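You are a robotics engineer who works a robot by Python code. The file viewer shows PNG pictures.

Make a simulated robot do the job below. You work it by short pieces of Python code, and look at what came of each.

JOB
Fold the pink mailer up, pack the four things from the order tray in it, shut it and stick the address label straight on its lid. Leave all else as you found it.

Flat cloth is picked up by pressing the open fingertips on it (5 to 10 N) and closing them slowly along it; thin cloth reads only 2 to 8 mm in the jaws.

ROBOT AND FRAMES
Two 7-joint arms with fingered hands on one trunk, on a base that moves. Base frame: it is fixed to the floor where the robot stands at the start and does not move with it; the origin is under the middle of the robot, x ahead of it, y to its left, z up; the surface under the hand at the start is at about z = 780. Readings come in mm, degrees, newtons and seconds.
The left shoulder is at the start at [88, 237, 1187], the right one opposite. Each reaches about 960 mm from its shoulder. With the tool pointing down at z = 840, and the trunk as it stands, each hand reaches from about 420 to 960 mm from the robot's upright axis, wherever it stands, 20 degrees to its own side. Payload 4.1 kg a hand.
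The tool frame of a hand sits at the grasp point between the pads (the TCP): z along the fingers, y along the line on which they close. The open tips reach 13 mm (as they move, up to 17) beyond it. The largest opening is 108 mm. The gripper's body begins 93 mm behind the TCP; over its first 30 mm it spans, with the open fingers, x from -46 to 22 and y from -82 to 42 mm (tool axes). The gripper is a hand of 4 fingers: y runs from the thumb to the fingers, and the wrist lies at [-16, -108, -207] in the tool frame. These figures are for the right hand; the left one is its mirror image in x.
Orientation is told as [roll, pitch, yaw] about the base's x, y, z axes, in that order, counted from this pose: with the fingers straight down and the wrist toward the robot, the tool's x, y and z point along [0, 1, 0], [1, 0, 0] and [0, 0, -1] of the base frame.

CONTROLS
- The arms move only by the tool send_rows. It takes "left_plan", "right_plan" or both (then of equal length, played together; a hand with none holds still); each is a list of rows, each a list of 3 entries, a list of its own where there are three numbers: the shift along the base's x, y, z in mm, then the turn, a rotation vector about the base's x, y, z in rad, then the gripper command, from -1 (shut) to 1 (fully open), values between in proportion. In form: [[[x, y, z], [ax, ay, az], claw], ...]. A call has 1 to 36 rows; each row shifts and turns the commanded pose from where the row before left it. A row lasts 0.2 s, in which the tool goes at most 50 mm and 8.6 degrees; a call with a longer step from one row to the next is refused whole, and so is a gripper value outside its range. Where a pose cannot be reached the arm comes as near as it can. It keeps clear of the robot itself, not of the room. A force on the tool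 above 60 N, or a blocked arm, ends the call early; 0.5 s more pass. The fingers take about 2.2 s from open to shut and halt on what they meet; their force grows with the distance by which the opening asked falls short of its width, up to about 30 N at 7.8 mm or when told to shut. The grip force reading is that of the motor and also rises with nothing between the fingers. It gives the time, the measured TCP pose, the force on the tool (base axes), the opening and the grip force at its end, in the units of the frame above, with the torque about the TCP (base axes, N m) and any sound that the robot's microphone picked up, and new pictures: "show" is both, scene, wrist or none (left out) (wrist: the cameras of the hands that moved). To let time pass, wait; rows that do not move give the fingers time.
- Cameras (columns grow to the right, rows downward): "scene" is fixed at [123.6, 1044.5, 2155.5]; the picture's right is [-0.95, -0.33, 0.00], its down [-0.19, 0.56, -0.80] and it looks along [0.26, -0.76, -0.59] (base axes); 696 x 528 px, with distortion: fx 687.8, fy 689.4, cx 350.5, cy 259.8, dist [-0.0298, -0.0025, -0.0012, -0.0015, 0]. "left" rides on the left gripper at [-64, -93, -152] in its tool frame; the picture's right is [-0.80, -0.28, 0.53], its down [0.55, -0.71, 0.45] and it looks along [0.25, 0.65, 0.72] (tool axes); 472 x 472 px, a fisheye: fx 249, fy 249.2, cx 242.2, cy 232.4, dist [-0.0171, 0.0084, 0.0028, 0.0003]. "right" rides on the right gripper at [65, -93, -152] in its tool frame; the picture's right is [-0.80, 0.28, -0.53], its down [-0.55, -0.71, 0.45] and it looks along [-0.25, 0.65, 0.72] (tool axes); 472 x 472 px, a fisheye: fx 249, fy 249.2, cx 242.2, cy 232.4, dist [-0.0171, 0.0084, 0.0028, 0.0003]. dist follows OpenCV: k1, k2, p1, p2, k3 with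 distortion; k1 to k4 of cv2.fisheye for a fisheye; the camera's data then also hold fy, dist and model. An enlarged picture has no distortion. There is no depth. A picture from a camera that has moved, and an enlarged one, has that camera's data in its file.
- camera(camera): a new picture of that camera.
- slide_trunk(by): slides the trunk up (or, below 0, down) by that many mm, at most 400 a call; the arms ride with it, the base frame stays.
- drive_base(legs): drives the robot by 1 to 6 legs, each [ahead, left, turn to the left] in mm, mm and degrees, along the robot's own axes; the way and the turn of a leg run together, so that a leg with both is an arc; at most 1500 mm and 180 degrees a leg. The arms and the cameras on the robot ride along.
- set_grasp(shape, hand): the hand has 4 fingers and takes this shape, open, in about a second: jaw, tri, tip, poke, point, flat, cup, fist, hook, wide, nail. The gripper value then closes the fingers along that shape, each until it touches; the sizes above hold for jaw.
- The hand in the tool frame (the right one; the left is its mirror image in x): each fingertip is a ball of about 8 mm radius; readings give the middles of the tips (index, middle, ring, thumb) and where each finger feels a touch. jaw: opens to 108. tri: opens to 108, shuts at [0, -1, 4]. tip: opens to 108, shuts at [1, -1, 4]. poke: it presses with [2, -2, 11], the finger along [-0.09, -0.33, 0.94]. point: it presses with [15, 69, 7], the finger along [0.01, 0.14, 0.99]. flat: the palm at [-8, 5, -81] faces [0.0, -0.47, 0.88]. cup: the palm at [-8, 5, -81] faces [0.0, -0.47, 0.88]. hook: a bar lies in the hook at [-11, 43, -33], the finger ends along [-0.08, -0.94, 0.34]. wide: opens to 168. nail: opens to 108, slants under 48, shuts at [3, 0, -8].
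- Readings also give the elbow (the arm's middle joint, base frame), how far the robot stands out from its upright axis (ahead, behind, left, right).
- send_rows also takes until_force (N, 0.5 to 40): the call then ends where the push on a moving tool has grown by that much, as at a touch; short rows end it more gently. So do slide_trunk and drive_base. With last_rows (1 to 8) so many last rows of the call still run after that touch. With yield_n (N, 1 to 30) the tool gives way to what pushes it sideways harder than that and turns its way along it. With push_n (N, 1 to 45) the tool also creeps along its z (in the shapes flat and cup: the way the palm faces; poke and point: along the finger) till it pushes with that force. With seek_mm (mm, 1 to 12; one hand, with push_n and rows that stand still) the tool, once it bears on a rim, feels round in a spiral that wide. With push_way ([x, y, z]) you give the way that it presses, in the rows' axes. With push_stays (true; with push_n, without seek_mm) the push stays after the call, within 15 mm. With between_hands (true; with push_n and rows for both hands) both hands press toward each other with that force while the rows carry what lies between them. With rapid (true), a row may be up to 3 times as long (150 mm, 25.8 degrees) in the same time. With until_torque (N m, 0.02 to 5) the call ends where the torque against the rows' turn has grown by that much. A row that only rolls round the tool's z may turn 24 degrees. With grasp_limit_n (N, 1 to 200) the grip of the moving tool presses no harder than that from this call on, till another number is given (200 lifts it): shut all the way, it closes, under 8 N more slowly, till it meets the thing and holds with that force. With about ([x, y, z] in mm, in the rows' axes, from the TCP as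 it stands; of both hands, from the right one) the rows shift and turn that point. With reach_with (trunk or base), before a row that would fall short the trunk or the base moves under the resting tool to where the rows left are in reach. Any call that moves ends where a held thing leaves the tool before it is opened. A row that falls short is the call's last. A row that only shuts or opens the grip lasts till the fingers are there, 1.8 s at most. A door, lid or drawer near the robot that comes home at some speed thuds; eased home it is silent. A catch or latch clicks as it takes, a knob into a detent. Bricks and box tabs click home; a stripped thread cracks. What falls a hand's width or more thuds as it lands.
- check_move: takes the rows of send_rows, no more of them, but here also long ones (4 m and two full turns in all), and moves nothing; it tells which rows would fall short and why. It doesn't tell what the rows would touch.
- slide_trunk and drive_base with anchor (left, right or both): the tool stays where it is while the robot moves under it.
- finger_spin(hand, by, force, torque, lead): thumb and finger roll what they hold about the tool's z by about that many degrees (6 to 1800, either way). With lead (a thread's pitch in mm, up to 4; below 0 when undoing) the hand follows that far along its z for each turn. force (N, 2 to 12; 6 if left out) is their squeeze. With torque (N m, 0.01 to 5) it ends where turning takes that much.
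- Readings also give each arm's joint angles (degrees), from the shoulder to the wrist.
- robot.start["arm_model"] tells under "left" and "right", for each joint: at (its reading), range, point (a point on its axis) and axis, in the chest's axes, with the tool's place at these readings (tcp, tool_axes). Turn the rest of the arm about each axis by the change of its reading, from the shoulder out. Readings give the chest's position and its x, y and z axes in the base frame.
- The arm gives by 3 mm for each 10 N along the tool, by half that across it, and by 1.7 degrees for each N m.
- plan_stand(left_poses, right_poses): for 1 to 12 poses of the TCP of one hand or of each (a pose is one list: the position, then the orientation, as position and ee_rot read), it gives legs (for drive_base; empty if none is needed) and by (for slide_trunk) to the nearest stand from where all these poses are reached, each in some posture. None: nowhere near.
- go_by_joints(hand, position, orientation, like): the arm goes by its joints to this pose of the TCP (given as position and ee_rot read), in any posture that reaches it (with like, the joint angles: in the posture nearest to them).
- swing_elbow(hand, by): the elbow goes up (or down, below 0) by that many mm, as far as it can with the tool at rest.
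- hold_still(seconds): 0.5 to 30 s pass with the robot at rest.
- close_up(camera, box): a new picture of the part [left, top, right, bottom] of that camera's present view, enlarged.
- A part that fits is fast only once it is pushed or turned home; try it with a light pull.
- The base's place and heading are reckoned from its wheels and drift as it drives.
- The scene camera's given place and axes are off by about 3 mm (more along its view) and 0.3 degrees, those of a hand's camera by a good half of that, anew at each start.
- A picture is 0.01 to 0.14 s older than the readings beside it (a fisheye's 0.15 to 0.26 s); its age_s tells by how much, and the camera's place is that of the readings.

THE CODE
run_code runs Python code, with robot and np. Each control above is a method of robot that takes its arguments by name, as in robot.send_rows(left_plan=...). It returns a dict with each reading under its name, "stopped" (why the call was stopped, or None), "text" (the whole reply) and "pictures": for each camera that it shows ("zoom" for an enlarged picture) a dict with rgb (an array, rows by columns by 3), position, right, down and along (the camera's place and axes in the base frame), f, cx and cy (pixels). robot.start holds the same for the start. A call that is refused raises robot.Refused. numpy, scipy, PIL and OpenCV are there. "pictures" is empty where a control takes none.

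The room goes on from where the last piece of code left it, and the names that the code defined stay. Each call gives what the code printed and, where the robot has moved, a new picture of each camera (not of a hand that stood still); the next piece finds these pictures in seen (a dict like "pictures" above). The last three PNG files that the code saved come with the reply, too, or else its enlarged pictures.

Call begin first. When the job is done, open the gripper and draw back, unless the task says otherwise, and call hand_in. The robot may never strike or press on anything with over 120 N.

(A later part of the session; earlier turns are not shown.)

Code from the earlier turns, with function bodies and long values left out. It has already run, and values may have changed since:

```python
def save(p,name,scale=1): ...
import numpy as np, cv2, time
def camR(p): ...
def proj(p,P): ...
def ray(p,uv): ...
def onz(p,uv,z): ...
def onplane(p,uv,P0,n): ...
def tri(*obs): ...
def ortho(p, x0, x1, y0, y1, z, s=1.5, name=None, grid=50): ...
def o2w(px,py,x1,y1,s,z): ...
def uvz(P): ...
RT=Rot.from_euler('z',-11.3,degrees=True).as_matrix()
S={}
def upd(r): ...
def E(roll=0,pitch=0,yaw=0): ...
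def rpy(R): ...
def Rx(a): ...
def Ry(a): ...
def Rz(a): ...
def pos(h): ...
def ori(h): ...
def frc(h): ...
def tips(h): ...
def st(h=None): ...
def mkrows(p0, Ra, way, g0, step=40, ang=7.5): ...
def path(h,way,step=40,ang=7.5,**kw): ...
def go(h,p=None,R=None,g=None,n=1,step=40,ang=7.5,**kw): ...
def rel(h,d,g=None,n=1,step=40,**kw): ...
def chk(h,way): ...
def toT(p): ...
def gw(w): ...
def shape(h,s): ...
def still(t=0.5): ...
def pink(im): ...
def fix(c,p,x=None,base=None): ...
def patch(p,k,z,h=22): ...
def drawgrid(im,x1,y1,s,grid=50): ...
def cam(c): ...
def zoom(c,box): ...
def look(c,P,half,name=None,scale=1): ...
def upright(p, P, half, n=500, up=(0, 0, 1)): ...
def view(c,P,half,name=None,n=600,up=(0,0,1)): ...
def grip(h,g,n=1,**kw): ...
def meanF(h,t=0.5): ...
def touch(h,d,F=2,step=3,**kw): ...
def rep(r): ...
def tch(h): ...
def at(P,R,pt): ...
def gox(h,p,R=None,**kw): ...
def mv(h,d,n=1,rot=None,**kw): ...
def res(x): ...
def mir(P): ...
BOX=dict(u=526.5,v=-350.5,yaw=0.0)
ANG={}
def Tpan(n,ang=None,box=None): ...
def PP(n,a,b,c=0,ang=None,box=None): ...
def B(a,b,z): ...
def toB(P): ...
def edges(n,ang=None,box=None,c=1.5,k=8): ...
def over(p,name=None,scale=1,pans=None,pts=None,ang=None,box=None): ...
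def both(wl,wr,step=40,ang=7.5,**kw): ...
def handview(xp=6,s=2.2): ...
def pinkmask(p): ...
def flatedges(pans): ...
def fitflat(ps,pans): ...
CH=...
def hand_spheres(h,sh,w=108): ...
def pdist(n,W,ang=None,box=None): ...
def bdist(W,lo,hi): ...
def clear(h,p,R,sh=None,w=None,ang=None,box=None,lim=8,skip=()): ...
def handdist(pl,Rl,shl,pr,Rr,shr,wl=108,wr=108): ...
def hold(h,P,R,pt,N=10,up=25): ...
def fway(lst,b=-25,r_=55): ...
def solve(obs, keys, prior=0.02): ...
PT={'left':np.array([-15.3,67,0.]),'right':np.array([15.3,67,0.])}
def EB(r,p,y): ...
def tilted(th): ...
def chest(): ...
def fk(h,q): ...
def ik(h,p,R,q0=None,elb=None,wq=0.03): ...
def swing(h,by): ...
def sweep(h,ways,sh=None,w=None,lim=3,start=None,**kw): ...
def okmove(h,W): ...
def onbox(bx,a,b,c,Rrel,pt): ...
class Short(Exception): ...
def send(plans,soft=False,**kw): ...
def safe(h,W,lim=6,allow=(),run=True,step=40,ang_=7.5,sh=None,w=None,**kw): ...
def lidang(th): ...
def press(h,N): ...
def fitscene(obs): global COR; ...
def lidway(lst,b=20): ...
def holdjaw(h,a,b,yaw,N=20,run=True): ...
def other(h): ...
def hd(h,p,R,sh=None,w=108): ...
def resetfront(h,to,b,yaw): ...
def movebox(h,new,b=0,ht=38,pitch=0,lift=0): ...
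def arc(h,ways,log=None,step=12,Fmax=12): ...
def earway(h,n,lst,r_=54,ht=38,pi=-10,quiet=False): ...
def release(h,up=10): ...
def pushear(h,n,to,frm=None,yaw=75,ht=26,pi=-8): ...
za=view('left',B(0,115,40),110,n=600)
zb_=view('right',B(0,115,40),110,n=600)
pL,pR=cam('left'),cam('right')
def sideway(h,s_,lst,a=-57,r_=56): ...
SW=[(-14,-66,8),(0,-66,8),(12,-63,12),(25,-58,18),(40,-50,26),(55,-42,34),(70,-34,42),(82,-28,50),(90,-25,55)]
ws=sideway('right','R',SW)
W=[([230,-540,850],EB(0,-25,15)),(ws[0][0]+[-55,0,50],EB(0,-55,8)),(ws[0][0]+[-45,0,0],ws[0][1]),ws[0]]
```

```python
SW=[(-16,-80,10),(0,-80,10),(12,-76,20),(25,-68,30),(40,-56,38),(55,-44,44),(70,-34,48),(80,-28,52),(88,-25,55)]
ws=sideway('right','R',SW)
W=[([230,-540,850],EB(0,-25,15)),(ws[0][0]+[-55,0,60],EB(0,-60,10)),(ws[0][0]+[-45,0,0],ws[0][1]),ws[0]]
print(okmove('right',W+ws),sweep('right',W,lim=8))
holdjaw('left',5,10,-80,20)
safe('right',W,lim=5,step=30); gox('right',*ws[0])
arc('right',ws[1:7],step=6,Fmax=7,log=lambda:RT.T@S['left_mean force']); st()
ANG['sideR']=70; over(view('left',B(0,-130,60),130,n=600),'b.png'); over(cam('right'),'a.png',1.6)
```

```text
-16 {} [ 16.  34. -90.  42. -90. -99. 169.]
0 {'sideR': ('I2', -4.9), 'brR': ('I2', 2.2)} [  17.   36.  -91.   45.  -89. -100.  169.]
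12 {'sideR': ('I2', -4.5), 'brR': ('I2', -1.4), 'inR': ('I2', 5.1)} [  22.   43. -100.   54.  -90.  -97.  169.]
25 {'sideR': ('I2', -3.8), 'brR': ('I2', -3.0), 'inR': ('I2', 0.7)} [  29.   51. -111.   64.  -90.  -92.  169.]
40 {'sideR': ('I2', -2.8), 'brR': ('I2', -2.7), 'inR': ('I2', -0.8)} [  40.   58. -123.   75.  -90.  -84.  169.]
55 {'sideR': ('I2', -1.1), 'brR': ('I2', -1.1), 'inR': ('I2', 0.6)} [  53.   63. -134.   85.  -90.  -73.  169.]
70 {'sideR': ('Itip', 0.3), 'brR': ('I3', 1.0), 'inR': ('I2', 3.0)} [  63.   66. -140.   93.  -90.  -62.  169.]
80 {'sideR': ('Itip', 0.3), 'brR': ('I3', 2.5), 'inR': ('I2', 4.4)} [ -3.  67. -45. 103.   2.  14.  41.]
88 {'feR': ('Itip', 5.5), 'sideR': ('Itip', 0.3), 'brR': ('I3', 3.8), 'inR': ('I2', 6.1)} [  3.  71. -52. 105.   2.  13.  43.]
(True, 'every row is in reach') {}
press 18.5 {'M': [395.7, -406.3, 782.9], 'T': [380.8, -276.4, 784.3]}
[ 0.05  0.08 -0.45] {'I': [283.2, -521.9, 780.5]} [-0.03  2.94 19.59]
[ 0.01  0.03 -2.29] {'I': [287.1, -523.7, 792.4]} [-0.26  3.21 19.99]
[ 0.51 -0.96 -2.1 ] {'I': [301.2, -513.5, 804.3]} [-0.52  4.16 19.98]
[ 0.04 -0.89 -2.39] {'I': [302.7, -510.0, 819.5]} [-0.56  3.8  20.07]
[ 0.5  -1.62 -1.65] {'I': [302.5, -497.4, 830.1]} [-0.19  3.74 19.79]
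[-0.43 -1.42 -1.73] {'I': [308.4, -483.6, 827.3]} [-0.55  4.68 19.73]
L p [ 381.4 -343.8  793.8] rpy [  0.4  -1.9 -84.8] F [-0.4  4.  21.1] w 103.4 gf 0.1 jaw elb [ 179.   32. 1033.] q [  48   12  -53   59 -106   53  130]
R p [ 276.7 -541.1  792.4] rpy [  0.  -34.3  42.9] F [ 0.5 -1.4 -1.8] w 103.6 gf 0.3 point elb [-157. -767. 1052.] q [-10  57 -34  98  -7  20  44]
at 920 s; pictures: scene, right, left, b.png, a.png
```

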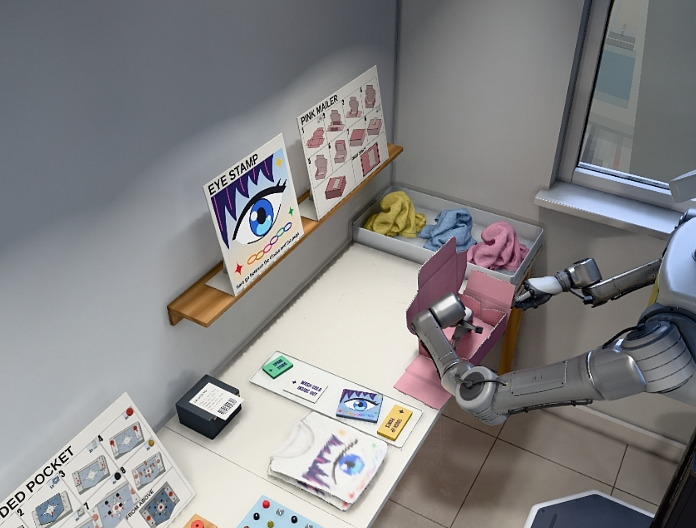

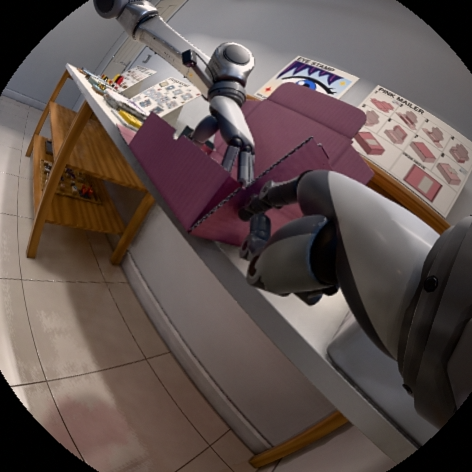

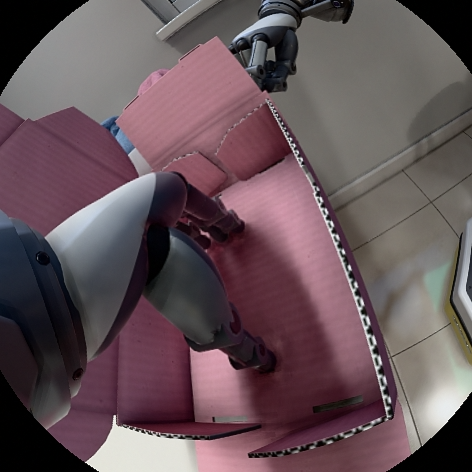

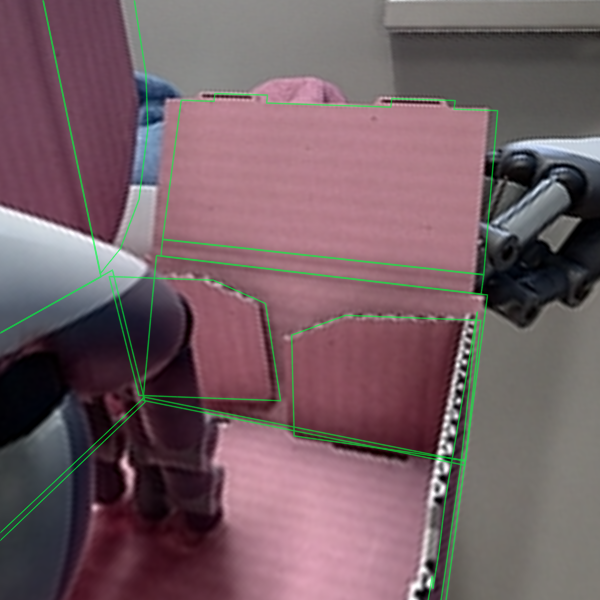

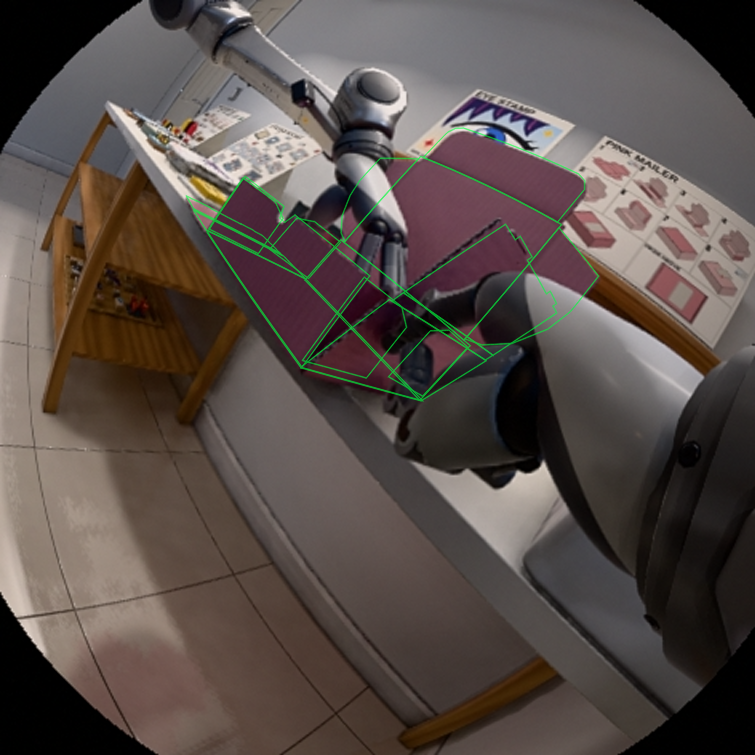

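```python
ws+=sideway('right','R',[(93,-25,55)])
try: arc('right',ws[7:],step=4,Fmax=6,log=lambda:RT.T@S['left_mean force'])
except Short as e: print(e)
still(2); over(view('left',B(0,-130,60),130,n=600),'b.png',ang=dict(ANG,sideR=92))
path('right',[ws[6],ws[5]],step=6); mv('right',[-40,-30,10],3); still()
ANG['sideR']=70; za=view('right',B(0,-130,60),130,n=600); over(za,'a.png'); zb_=view('left',B(0,-130,60),130,n=600); over(zb_,'c.png')
```

```text
93 {'feR': ('Itip', 0.6), 'sideR': ('Itip', 0.3), 'brR': ('I3', 4.8)} [  2.  69. -49. 102.  -9.  14.  54.]
[ 0.31 -1.82 -0.83] {'I': [309.3, -472.2, 836.7]} [-1.15  3.9  20.16]
[-0.49 -4.23  1.1 ] {'I': [308.9, -467.1, 833.4]} [-0.17  4.86 19.68]
[ -2.03 -11.37   2.17] {'I': [308.4, -467.8, 835.3]} [-0.12  5.46 19.39]
force
at 932 s; pictures: scene, right, b.png, a.png, c.png
```

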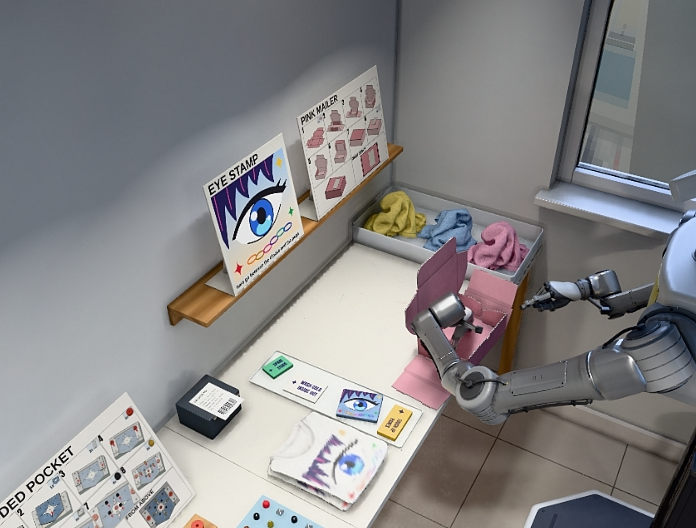

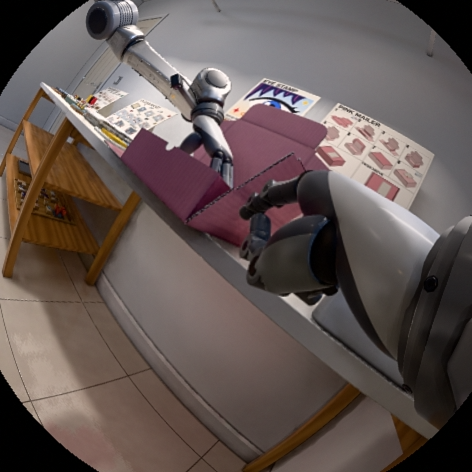

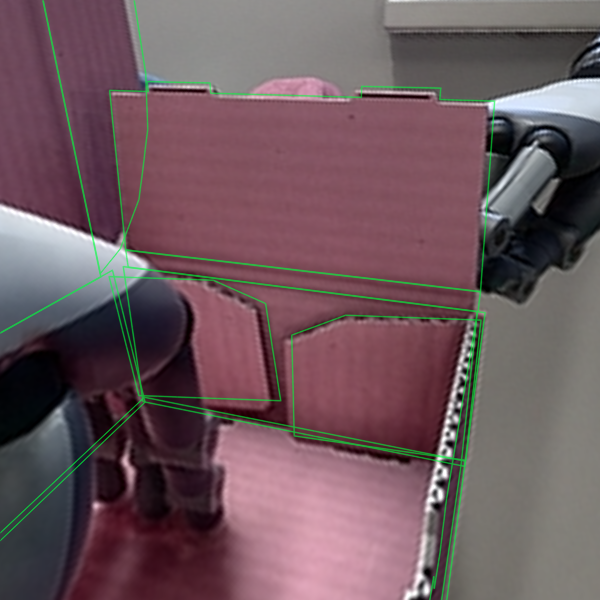

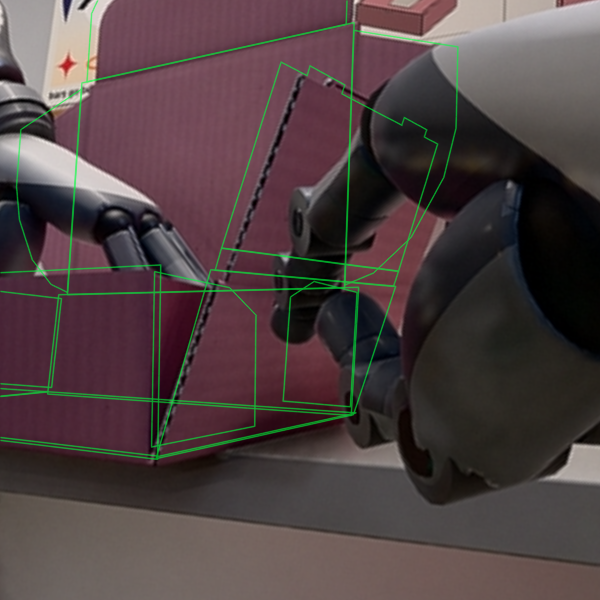

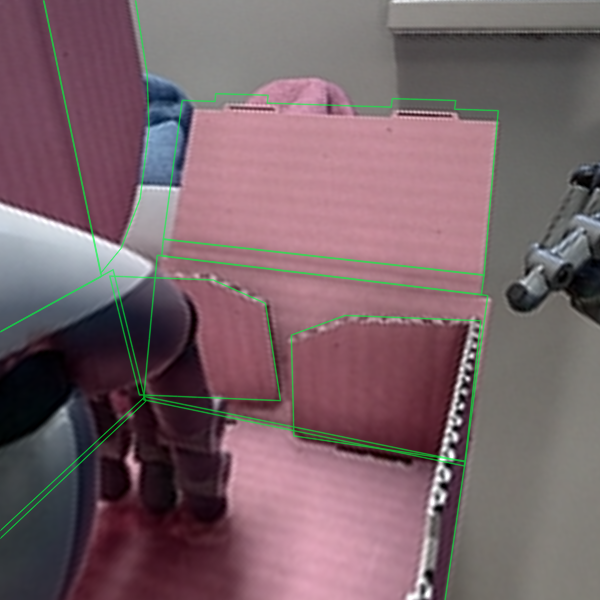

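```python
ANG.update(sideR=67,front=93); BOX['u']+=1
mv('right',[-20,0,60],2)
R=EB(0,10,12); way=[(at(PP('front',-76.5-58,-80,9,dict(ANG,front=th)),R,PT['right']),R) for th in (104,93,80,69)]
print(hd('right',*way[0]),hd('right',way[0][0]+[0,0,50],R))
W=[(way[0][0]+[-60,-30,55],R),(way[0][0]+[0,0,40],R),way[0]]; print(okmove('right',W+way),sweep('right',W,lim=8),[clear('right',*w,ang=dict(ANG,front=th),lim=5) for w,th in zip(way[1:],(93,80,69))])
```

```text
(50.4, 'I1', 'I2') (58.1, 'palm', 'I3')
(True, 'every row is in reach') {} [{'front': ('Itip', 0.3)}, {'front': ('Itip', 0.3)}, {'front': ('Itip', 0.3)}]
at 935 s; pictures: scene, right
```

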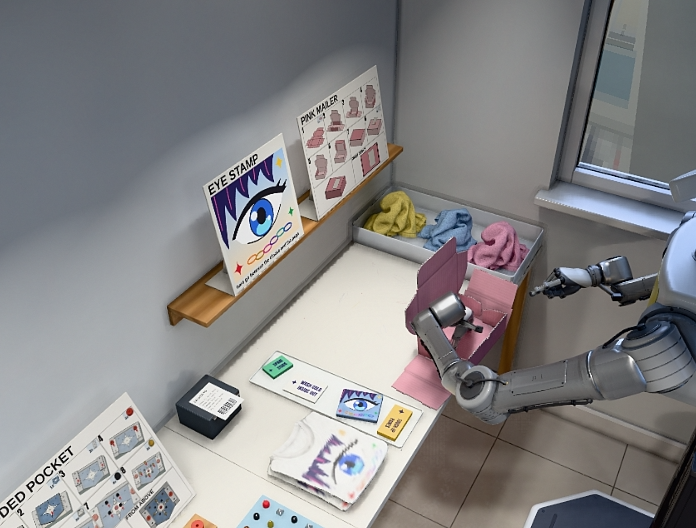

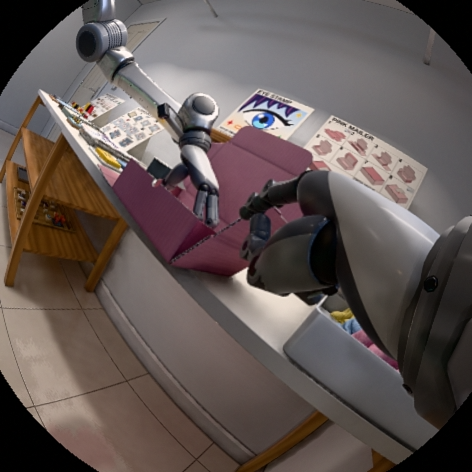

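```python
path('right',W,step=25); gox('right',*way[0]); path('right',way[1:],step=4); print(meanF('right',1),tch('right')); path('right',[way[2],way[1]],step=6); mv('right',[0,0,45],2)
safe('right',[([250,-530,900],EB(0,0,40))]); shape('right','jaw'); still()
ANG['front']=87; zb_=view('left',B(-30,-110,60),100,n=700); over(zb_,'b.png'); za=view('right',B(-20,-110,60),120,n=700); over(za,'a.png')
```

```text
extra {'right hand out of reach, approached as far as the arm can': 'row 1 (row 1: joint 5, 7 at its end (1 is at the shoulder); short by 4.0 mm and 1.0 degrees)'}
L p [ 380.5 -345.4  793.6] rpy [  0.5  -1.8 -84.8] F [ 1.6 -2.2 18.4] w 100.7 gf 0.0 jaw elb [ 182.   32. 1032.] q [  48   12  -53   59 -106   53  130]
R p [ 253.  -452.4  848.3] rpy [0.2 9.8 7.3] F [0.3 0.2 0.3] w 103.6 gf 0.1 point elb [-102. -525.  898.] q [  -1    9    9  126 -164   99  172]
Traceback (most recent call last):
  File "code13", line 18, in gox
    if not r['stopped'] and np.linalg.norm(pos(h)-p)>0.8: r=go(h,p,R)
                                                            ~~^^^^^^^
  File "code7", line 49, in go
    def go(h,p=None,R=None,g=None,n=1,step=40,ang=7.5,**kw): return path(h,[(p,R,g,n)],step,ang,**kw)
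                                                                    ~~~~^^^^^^^^^^^^^^^^^^^^^^^^^^^^^
  File "code7", line 48, in path
    def path(h,way,step=40,ang=7.5,**kw): return send({h:mkrows(pos(h),ori(h),way,GR[h],step,ang)},**kw)
                                                 ~~~~^^^^^^^^^^^^^^^^^^^^^^^^^^^^^^^^^^^^^^^^^^^^^^^^^^^
  File "code45", line 11, in send
    if any('out of reach' in k for k in r) and not soft: st(); raise Short()
                                                               ^^^^^^^^^^^^^
Short
at 943 s; pictures: scene, right
```

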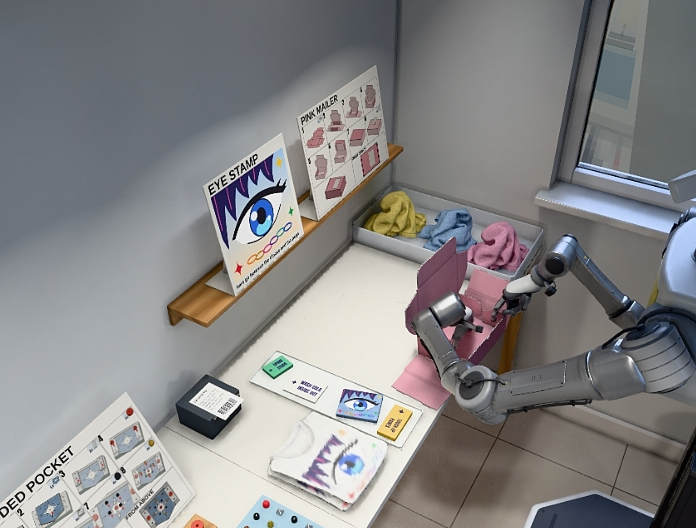

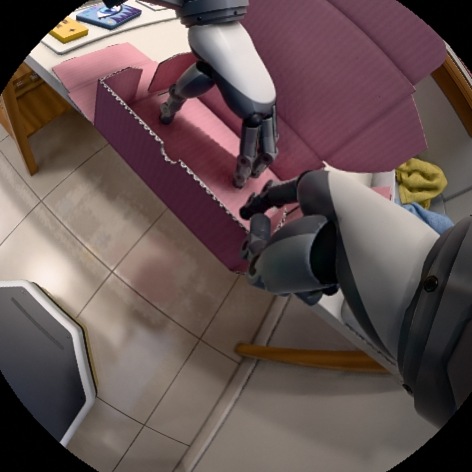

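```python
W=[(pos('right')+[0,0,50],None)]; print(okmove('right',W))
r=path('right',W,soft=True); st('right')
W=[([225,-540,930],EB(0,0,30))]; print(okmove('right',W),sweep('right',W))
```

```text
(True, 'every row is in reach')
R p [ 254.  -450.3  898.4] rpy [0.3 9.8 7.2] F [0.1 0.3 0.3] w 103.6 gf 0.1 point elb [ -71. -523.  904.] q [   4    9   12  131 -163  109  173]
(True, 'every row is in reach') {}
at 946 s; pictures: scene, right
```

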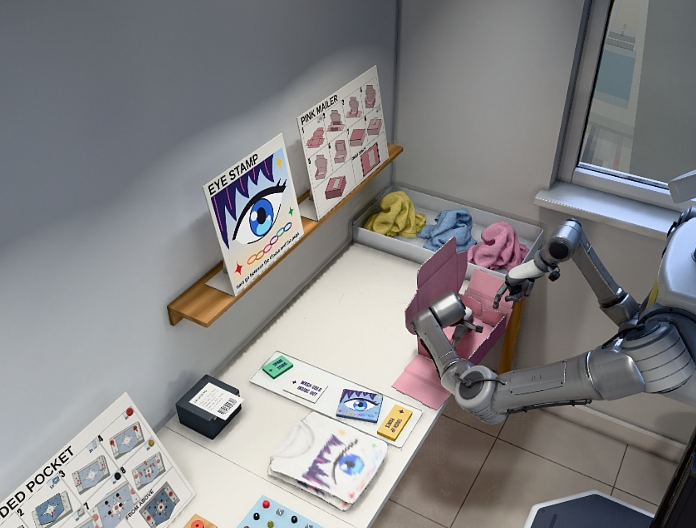

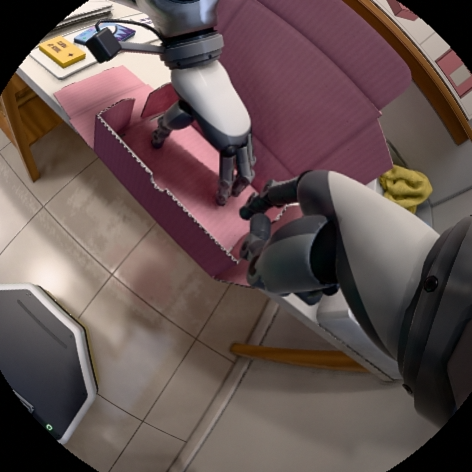

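```python
def jcheck(h,q1,q0=None,lim=30):
    q0=np.array(S[h+'_joint angles'] if q0 is None else q0,float); worst={}; lo=np.full(3,1e9); hi=-lo; dm=1e9
    for t in np.linspace(0,1,25):
        P,R=fk(h,q0+(np.array(q1)-q0)*t); lo=np.minimum(lo,P[2:].min(0)); hi=np.maximum(hi,P[2:].max(0)); dm=min(dm,hd(h,P[-1],R)[0])
        for a,b in clear(h,P[-1],R,lim=lim).items():
            if a not in worst or b[1]<worst[a][1]: worst[a]=b
    return worst,lo.round(),hi.round(),dm
def joints(h,q1):
    P,R=fk(h,q1); Rb=RT@R
    return rep(robot.go_by_joints(hand=h,position=list(map(float,RT@P[-1])),orientation=list(map(float,rpy(Rb))),like=list(map(float,q1))))
path('right',W); st('right')
q=np.array(S['right_joint angles'])
for tgt in ([200,-560,960],[170,-560,900],[200,-600,1000]):
  for R in (E(0,-25,45),E(0,-45,45)):
    q1,e,P=ik('right',np.array(tgt,float),R,q0=[0,60,-30,120,20,-30,30]); q2,e2,P2=ik('right',np.array(tgt,float),R)
    print(tgt,rpy(R).round(),q1.round(),round(e),q2.round(),round(e2),jcheck('right',q1,q0=q2))
```

```text
R p [ 224.1 -540.2  929.2] rpy [-0.1 -0.2 25. ] F [ 0.4 -0.3  0.4] w 103.6 gf 0.1 point elb [-125. -609.  922.] q [  -4   21   27  129 -132   99  155]
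[200, -560, 960] [  0. -25.  45.] [-34.  88. -13. 133.  21.   5.  34.] 0 [  -8.   15.   41.  118. -101.   95.  123.] 0 ({}, array([-221., -836.,  910.]), array([ 234., -486., 1280.]), 201.5)
[200, -560, 960] [  0. -45.  45.] [-34.  73. -14. 124.  17.  25.  28.] 0 [ -6.   4.  49. 109. -89.  95. 108.] 0 ({}, array([-246., -815.,  894.]), array([ 225., -464., 1256.]), 222.7)
[170, -560, 900] [  0. -25.  45.] [-33.  81. -21. 129.  18.   6.  27.] 0 [ -14.   10.   41.  114. -102.   92.  111.] 0 ({}, array([-243., -828.,  900.]), array([ 224., -475., 1267.]), 193.5)
[170, -560, 900] [  0. -45.  45.] [-34.  69. -22. 118.  15.  30.  22.] 0 [-11.  -0.  50. 104. -89.  97.  96.] 0 ({}, array([-258., -803.,  877.]), array([ 213., -456., 1249.]), 219.0)
[200, -600, 1000] [  0. -25.  45.] [-51.  92.   6. 128.  12.  15.  47.] 0 [ -4.  20.  47. 116. -97. 100. 126.] 0 ({}, array([-251., -834.,  923.]), array([ 216., -497., 1310.]), 247.0)
[200, -600, 1000] [  0. -45.  45.] [-42.  77.  -4. 122.  15.  31.  36.] 0 [ -3.  10.  54. 108. -86.  98. 114.] 0 ({}, array([-258., -821.,  902.]), array([ 214., -477., 1269.]), 268.8)
at 949 s; pictures: scene, right
```

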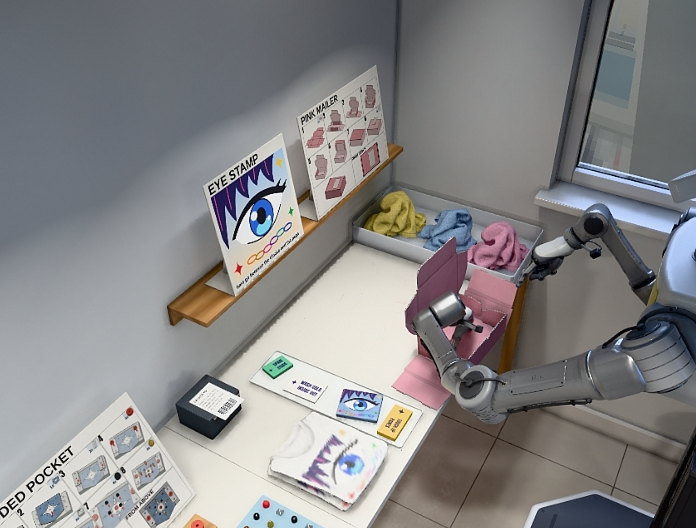

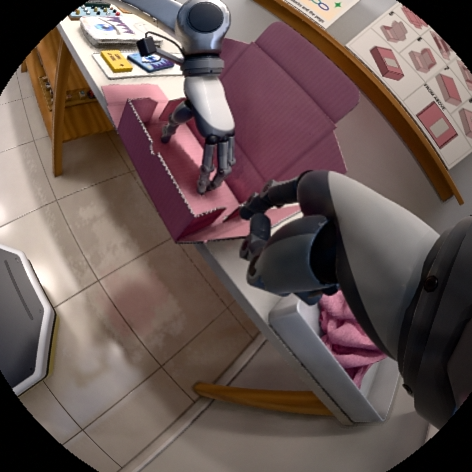

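```python
swing('right',200); st('right')
W=[(way[0][0]+[-30,-30,55],R:=way[0][1]),(way[0][0]+[0,0,40],R),way[0]]; print(okmove('right',W+way),sweep('right',W,lim=8))
```

```text
extra {'right hand out of reach, approached as far as the arm can': 'row 1'}
R p [ 223.9 -541.   927.3] rpy [-0.2  0.1 24.9] F [0.  0.  0.5] w 103.6 gf 0.0 point elb [-145. -720.  994.] q [  -8   42   14  128 -124   81  172]
(True, 'every row is in reach') {}
at 952 s; pictures: scene
```

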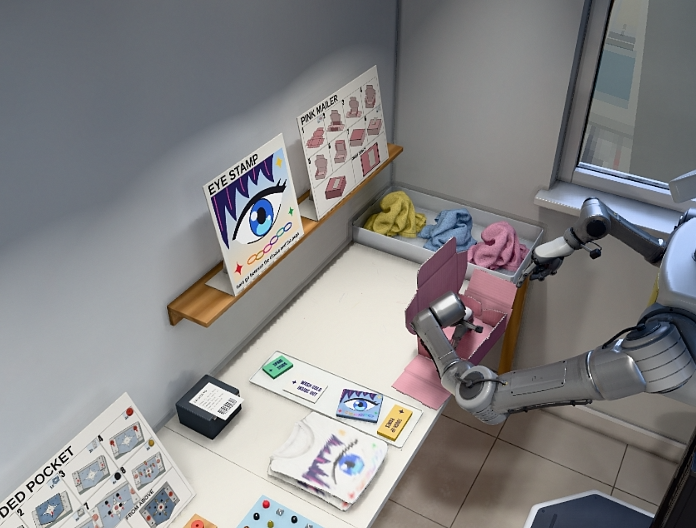

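```python
tgt=np.array([190,-560,940.]); Rt=E(0,-25,45); safe('right',[(tgt,Rt)],lim=20)
q1,e,P=ik('right',tgt,Rt,q0=[-10,75,-30,130,20,0,30]); c=jcheck('right',q1); print(q1.round(),c); assert not c[0] and c[1][1]>-840
joints('right',q1); st('right')
W=[([230,-500,920],EB(0,0,25)),(way[0][0]+[0,0,40],R),way[0]]; safe('right',W,step=25)
gox('right',*way[0]); path('right',way[1:],step=4); print(meanF('right',1),tch('right')); path('right',[way[2],way[1]],step=6); mv('right',[0,0,45],2)
safe('right',[([250,-530,910],EB(0,0,40))]); shape('right','jaw'); still(); st('right')
ANG['front']=87; zb_=view('left',B(-30,-110,60),100,n=700); over(zb_,'b.png'); za=view('right',B(-20,-110,60),120,n=700); over(za,'a.png')
```

```text
[-34.  85. -16. 132.  20.   5.  31.] ({}, array([-249., -834.,  940.]), array([ 221., -504., 1276.]), 199.4)
R p [ 191.1 -560.9  940.7] rpy [  0.1 -25.1  44.9] F [-0.4  0.3 -0.1] w 103.6 gf 0.1 point elb [-201. -832. 1241.] q [-34  84 -16 131  14   6  36]
[1.38 0.19 0.22] {'I': [275.9, -424.9, 839.2]}
R p [ 248.3 -528.1  910.9] rpy [-0.2 -0.3 35.2] F [-5.   0.7  1.6] w 105.9 gf 0.0 jaw elb [ -36. -831. 1265.] q [ 28  90 -70 136  22 -31  53]
at 974 s; pictures: scene, right, b.png, a.png
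```

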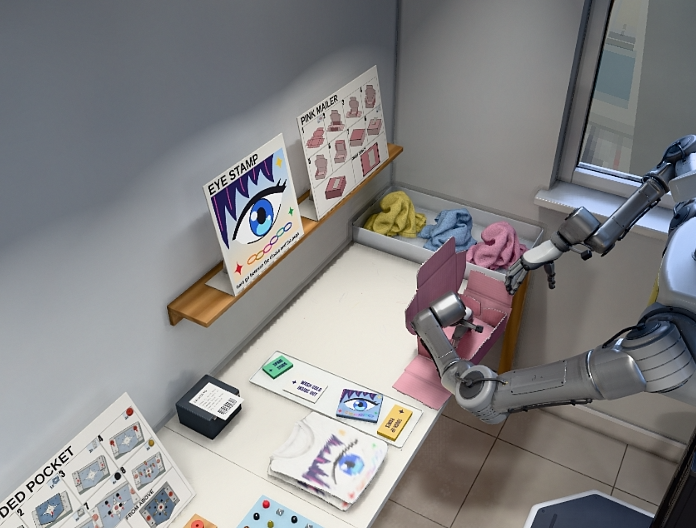

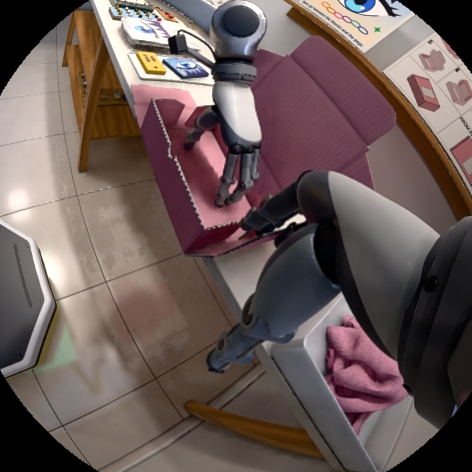

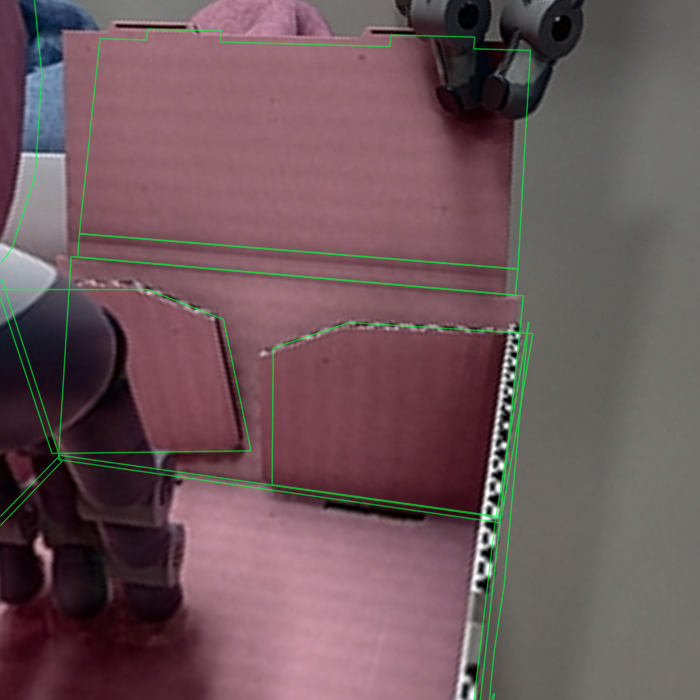

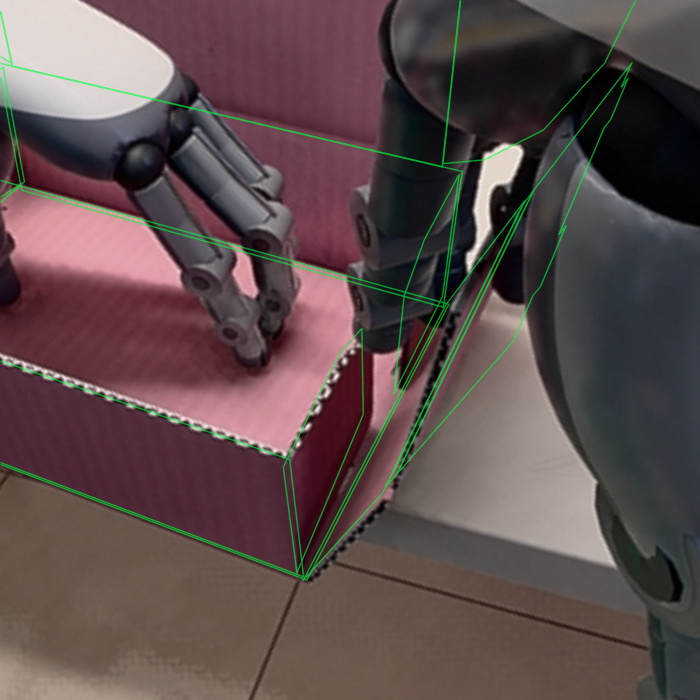

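```python
mv('right',[-4,0,8],2); mv('right',[-4,0,35],4); print(meanF('right'),tch('right'))
_shape=shape
def shape(h,s_):
    for sh in (s_,'jaw'):
        if sh in CH or (sh,0) in CH:
            c=clear(h,pos(h),ori(h),sh,108,lim=10)
            if c: raise Short(f'shape {sh} {c}')
    return _shape(h,s_)
ANG['front']=89; still()
zb_=view('left',B(-10,-130,70),120,n=600); over(zb_,'b.png'); za=view('right',B(-20,-120,60),120,n=600); over(za,'a.png')
```

```text
[-0.09 -0.3   0.04] None
at 981 s; pictures: scene, right, left, b.png, a.png
```

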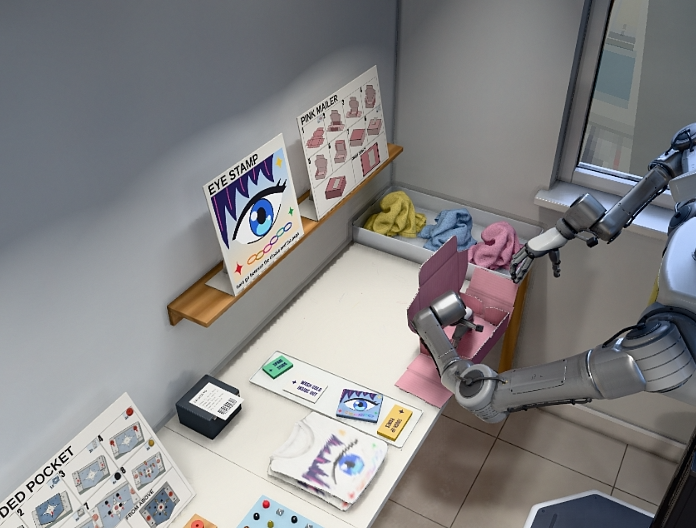

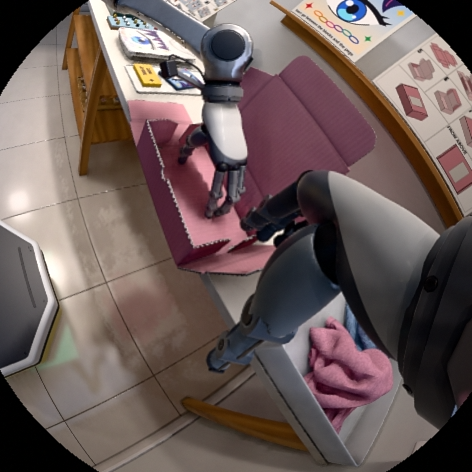

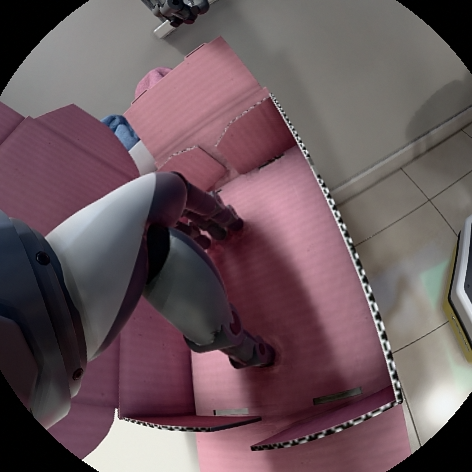

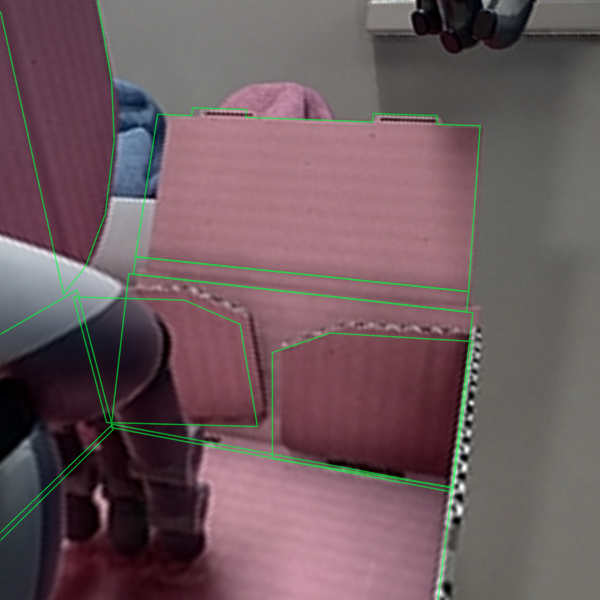

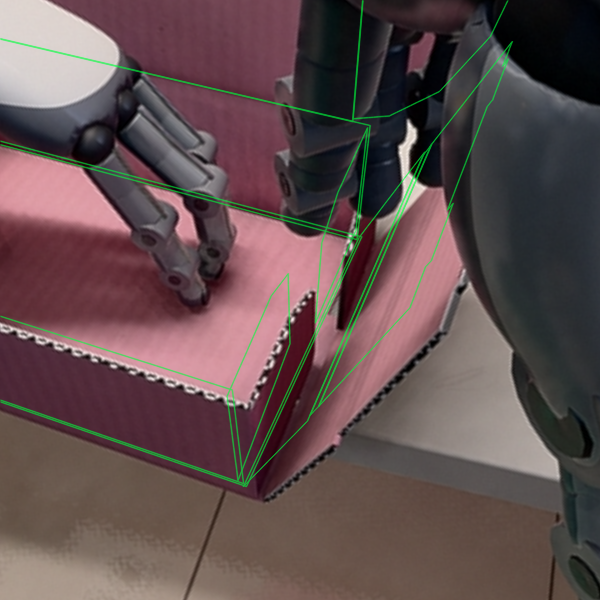

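```python
st('left')
release('left',12); mv('left',[0,0,70],3); grip('left',gw(54),1); still()
za=view('right',B(-20,-120,60),120,n=600); pL=cam('left'); BOX['u']-=3; BOX['v']-=7; fitflat([pL,cam('right')],['inL','sideL'])
zb_=view('left',B(0,0,30),170,n=800); over(zb_,'b.png'); over(za,'a.png')
```

```text
L p [ 378.9 -344.6  795.3] rpy [  0.5  -1.2 -84.9] F [-0.8  2.9 21.8] w 97.7 gf 0.1 jaw elb [ 182.   33. 1036.] q [  48   12  -53   59 -106   54  130]
fit {'u': 376.1, 'v': -356.7, 'yaw': -5.0} 33 0.37
at 988 s; pictures: scene, left, b.png, a.png
```

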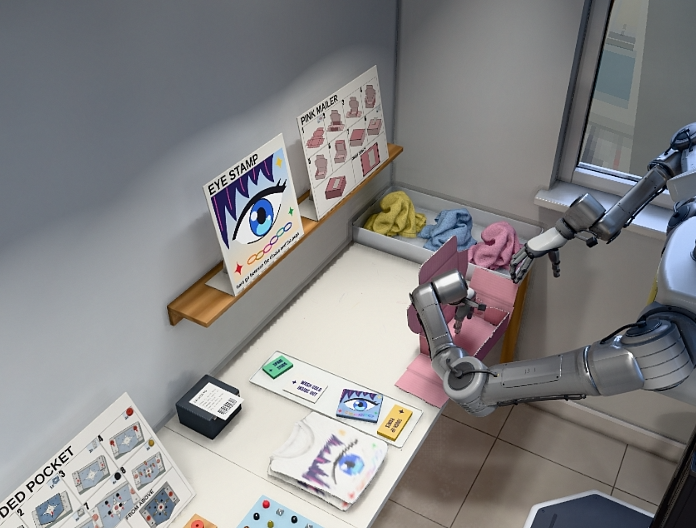

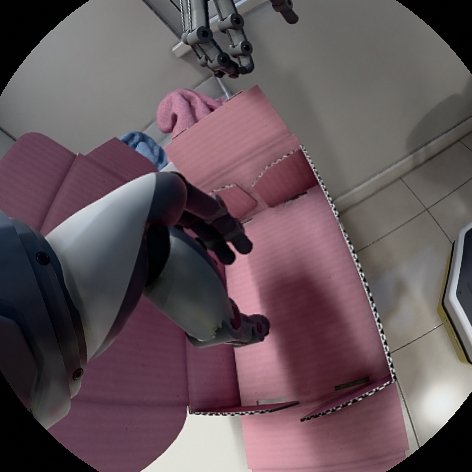

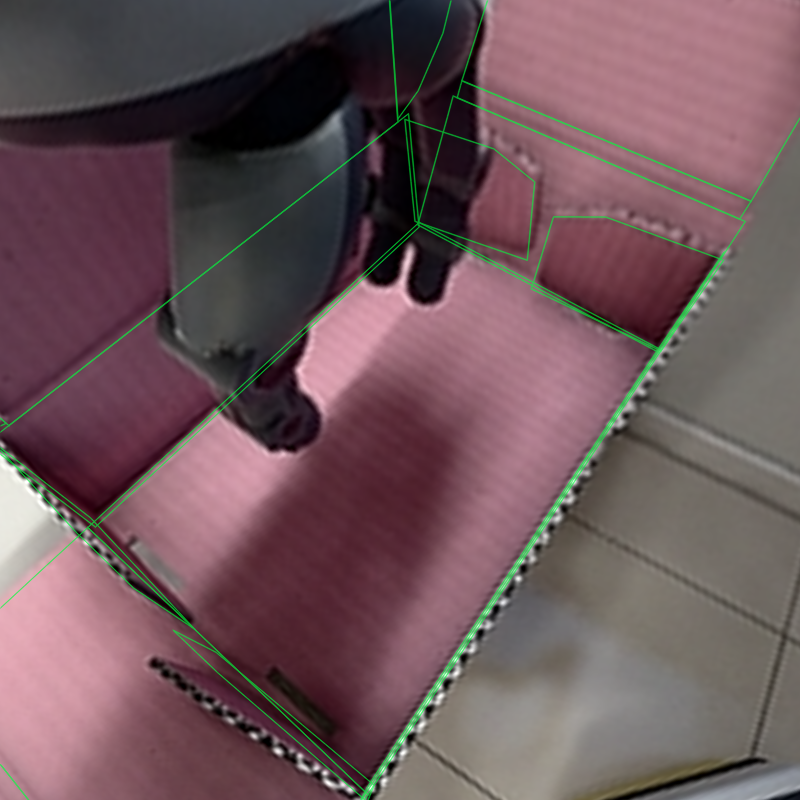

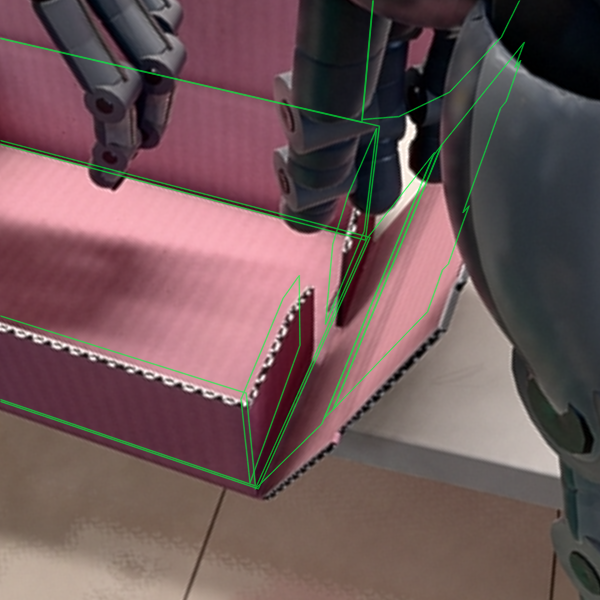

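```python
BOX['u']=374.5; ANG.update(feL=78,feR=89,beR=85,sideR=65,front=88)
R=EB(0,-1,-80); p=B(8,45,14)
safe('left',[(p+[0,0,60],R),(p+[0,0,8],R)],lim=4); gox('left',p+[0,0,6],R); touch('left',[0,0,-12],2.5,1.5); press('left',18)
safe('right',[([270,-570,960],EB(0,0,60))]); shape('right','point')
def rollway(h,s_,lst,a=-8,r_=48,yaw=78):
    sg=1 if s_=='L' else -1; out=[]
    for sig,psi,pi in lst:
        an=dict(ANG); an.update({'side'+s_:sig,'br'+s_:psi/2,'in'+s_:psi/2}); R=EB(0,pi,-sg*yaw); p=at(PP('in'+s_,a,sg*(196.5+r_),-9,an),R,PT[h]); out.append((p,R))
        if sig<ANG['side'+s_]: an=ANG
        print(sig,psi,clear(h,p,R,'point',ang=an,lim=7),hd(h,p,R,'point'),clear(other(h),pos(other(h)),ori(other(h)),ang=an,skip=['base','table'],lim=12),ik(h,p,R)[0].round())
    return out
RW=[(58,0,-35),(67,0,-35),(78,8,-32),(90,20,-25),(90,40,-15),(90,60,-5),(90,80,0),(90,95,5),(90,110,8)]
wr=rollway('right','R',RW)
W=[(wr[0][0]+[-20,-15,60],wr[0][1]),wr[0]]; print(okmove('right',W+wr),sweep('right',W,lim=8))
```

```text
press 17.2 {'M': [401.9, -345.0, 783.2], 'T': [383.6, -274.2, 784.3]}
58 0 {} (173.3, 'M1', 'Itip') {} [  54.   70. -118.   73.   32.   65.   27.]
67 0 {'inR': ('Itip', 0.3)} (160.4, 'M1', 'Itip') {} [  56.   71. -117.   78.   32.   62.   27.]
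78 8 {'inR': ('Itip', 0.3)} (137.9, 'M1', 'Itip') {} [ 17.  63. -27.  87. 136. -58. -87.]
90 20 {'inR': ('Itip', 0.3)} (102.2, 'palm', 'Itip') {} [ 23.  68. -37.  97. 130. -47. -77.]
90 40 {'inR': ('Itip', 0.3)} (84.1, 'palm', 'Itip') {} [ 35.  73. -53. 105. 120. -38. -63.]
90 60 {'inR': ('Itip', 0.3)} (68.4, 'I1', 'Itip') {} [ 49.  74. -71. 110. 106. -33. -44.]
90 80 {'inR': ('Itip', 0.3)} (55.3, 'I1', 'Itip') {} [ 55.  73. -79. 112.  97. -33. -34.]
90 95 {'inR': ('Itip', 0.3)} (48.8, 'I1', 'Itip') {} [ 58.  71. -84. 112.  90. -35. -26.]
90 110 {'inR': ('Itip', 0.3)} (44.7, 'I1', 'I2') {} [ 59.  69. -86. 111.  86. -36. -22.]
(True, 'every row is in reach') {}
at 1000 s; pictures: scene, right, left
```

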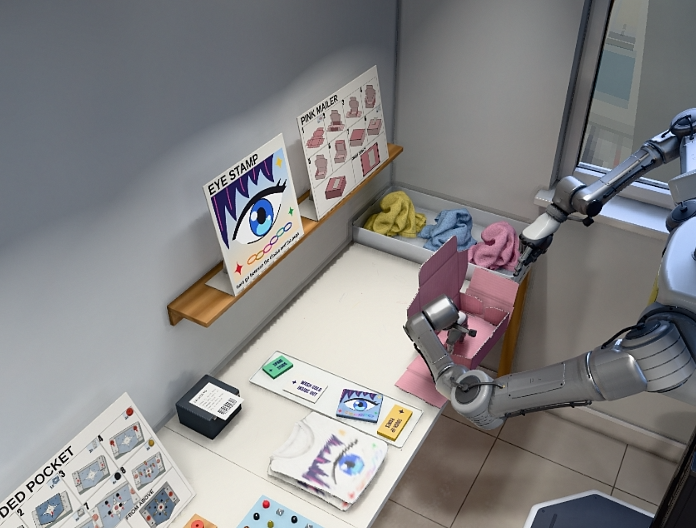

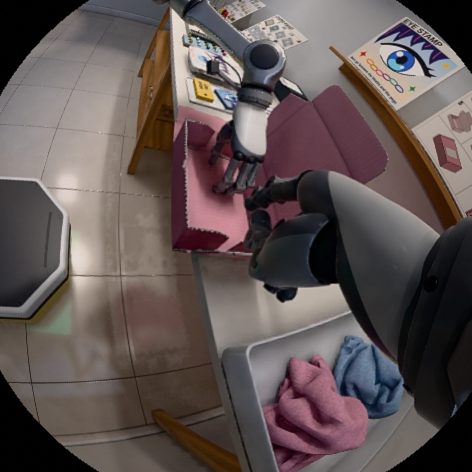

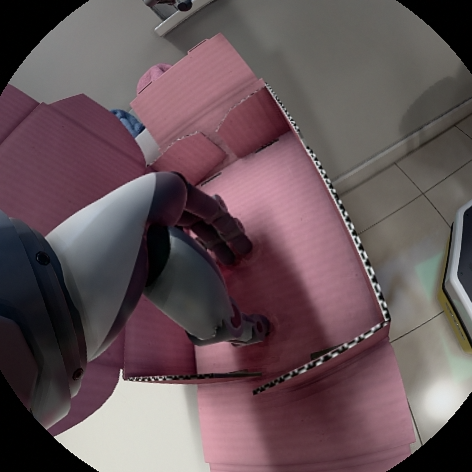

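```python
import io,contextlib
with contextlib.redirect_stdout(io.StringIO()): wr=rollway('right','R',[(58,0,-28),(67,0,-28),(78,8,-28)],yaw=62)+rollway('right','R',RW[3:],yaw=72)
for w in wr[:4]: q,e,P=ik('right',*w); print(P[3].round(),P[5].round(),clear('right',*w,lim=5))
W=[(wr[0][0]+[-10,-10,50],wr[0][1]),wr[0]]; safe('right',W,step=25); st('right')
try: arc('right',wr[1:7],step=6,Fmax=7,log=lambda:RT.T@S['left_mean force'])
except Short as e: print(e)
an=dict(ANG,sideR=90,brR=40,inR=40); over(view('left',B(-20,-100,60),90,n=700),'b.png',ang=an); save(view('right',B(-60,-110,65),50,n=600),'a.png')
```

```text
[  35. -810. 1258.] [ 239. -776.  985.] {}
[  35. -811. 1264.] [ 241. -759.  995.] {'inR': ('I2', -5.7)}
[  36. -810. 1267.] [ 243. -730. 1007.] {'inR': ('Ttip', -3.8)}
[ -12. -803. 1150.] [ 290. -703. 1022.] {'inR': ('T2', -10.8)}
R p [ 331.4 -606.4  853.2] rpy [ -0.  -28.   57.3] F [-0.3 -0.1  0.6] w 0.0 gf 0.2 point elb [ -52. -817. 1164.] q [ 11  74 -32  96 145 -36 -89]
[-0.04  0.18  0.  ] None [-0.06 -1.42 17.57]
[-0.08 -0.8  -0.08] {'I': [354.1, -489.9, 904.8]} [ 0.11 -0.93 17.2 ]
[-0.   -1.11 -0.19] {'I': [359.0, -457.2, 909.0]} [ 0.15 -0.83 16.66]
[ 0.43 -2.14  0.93] {'I': [356.2, -435.7, 897.5]} [-0.12  0.05 16.17]
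[-0.18 -1.26  1.34] {'I': [357.3, -422.4, 885.2]} [ 0.57 -0.25 17.17]
[-0.58  0.07  1.32] {'I': [357.9, -414.2, 868.7]} [ 0.21 -0.07 15.57]
at 1012 s; pictures: scene, right, b.png, a.png
```

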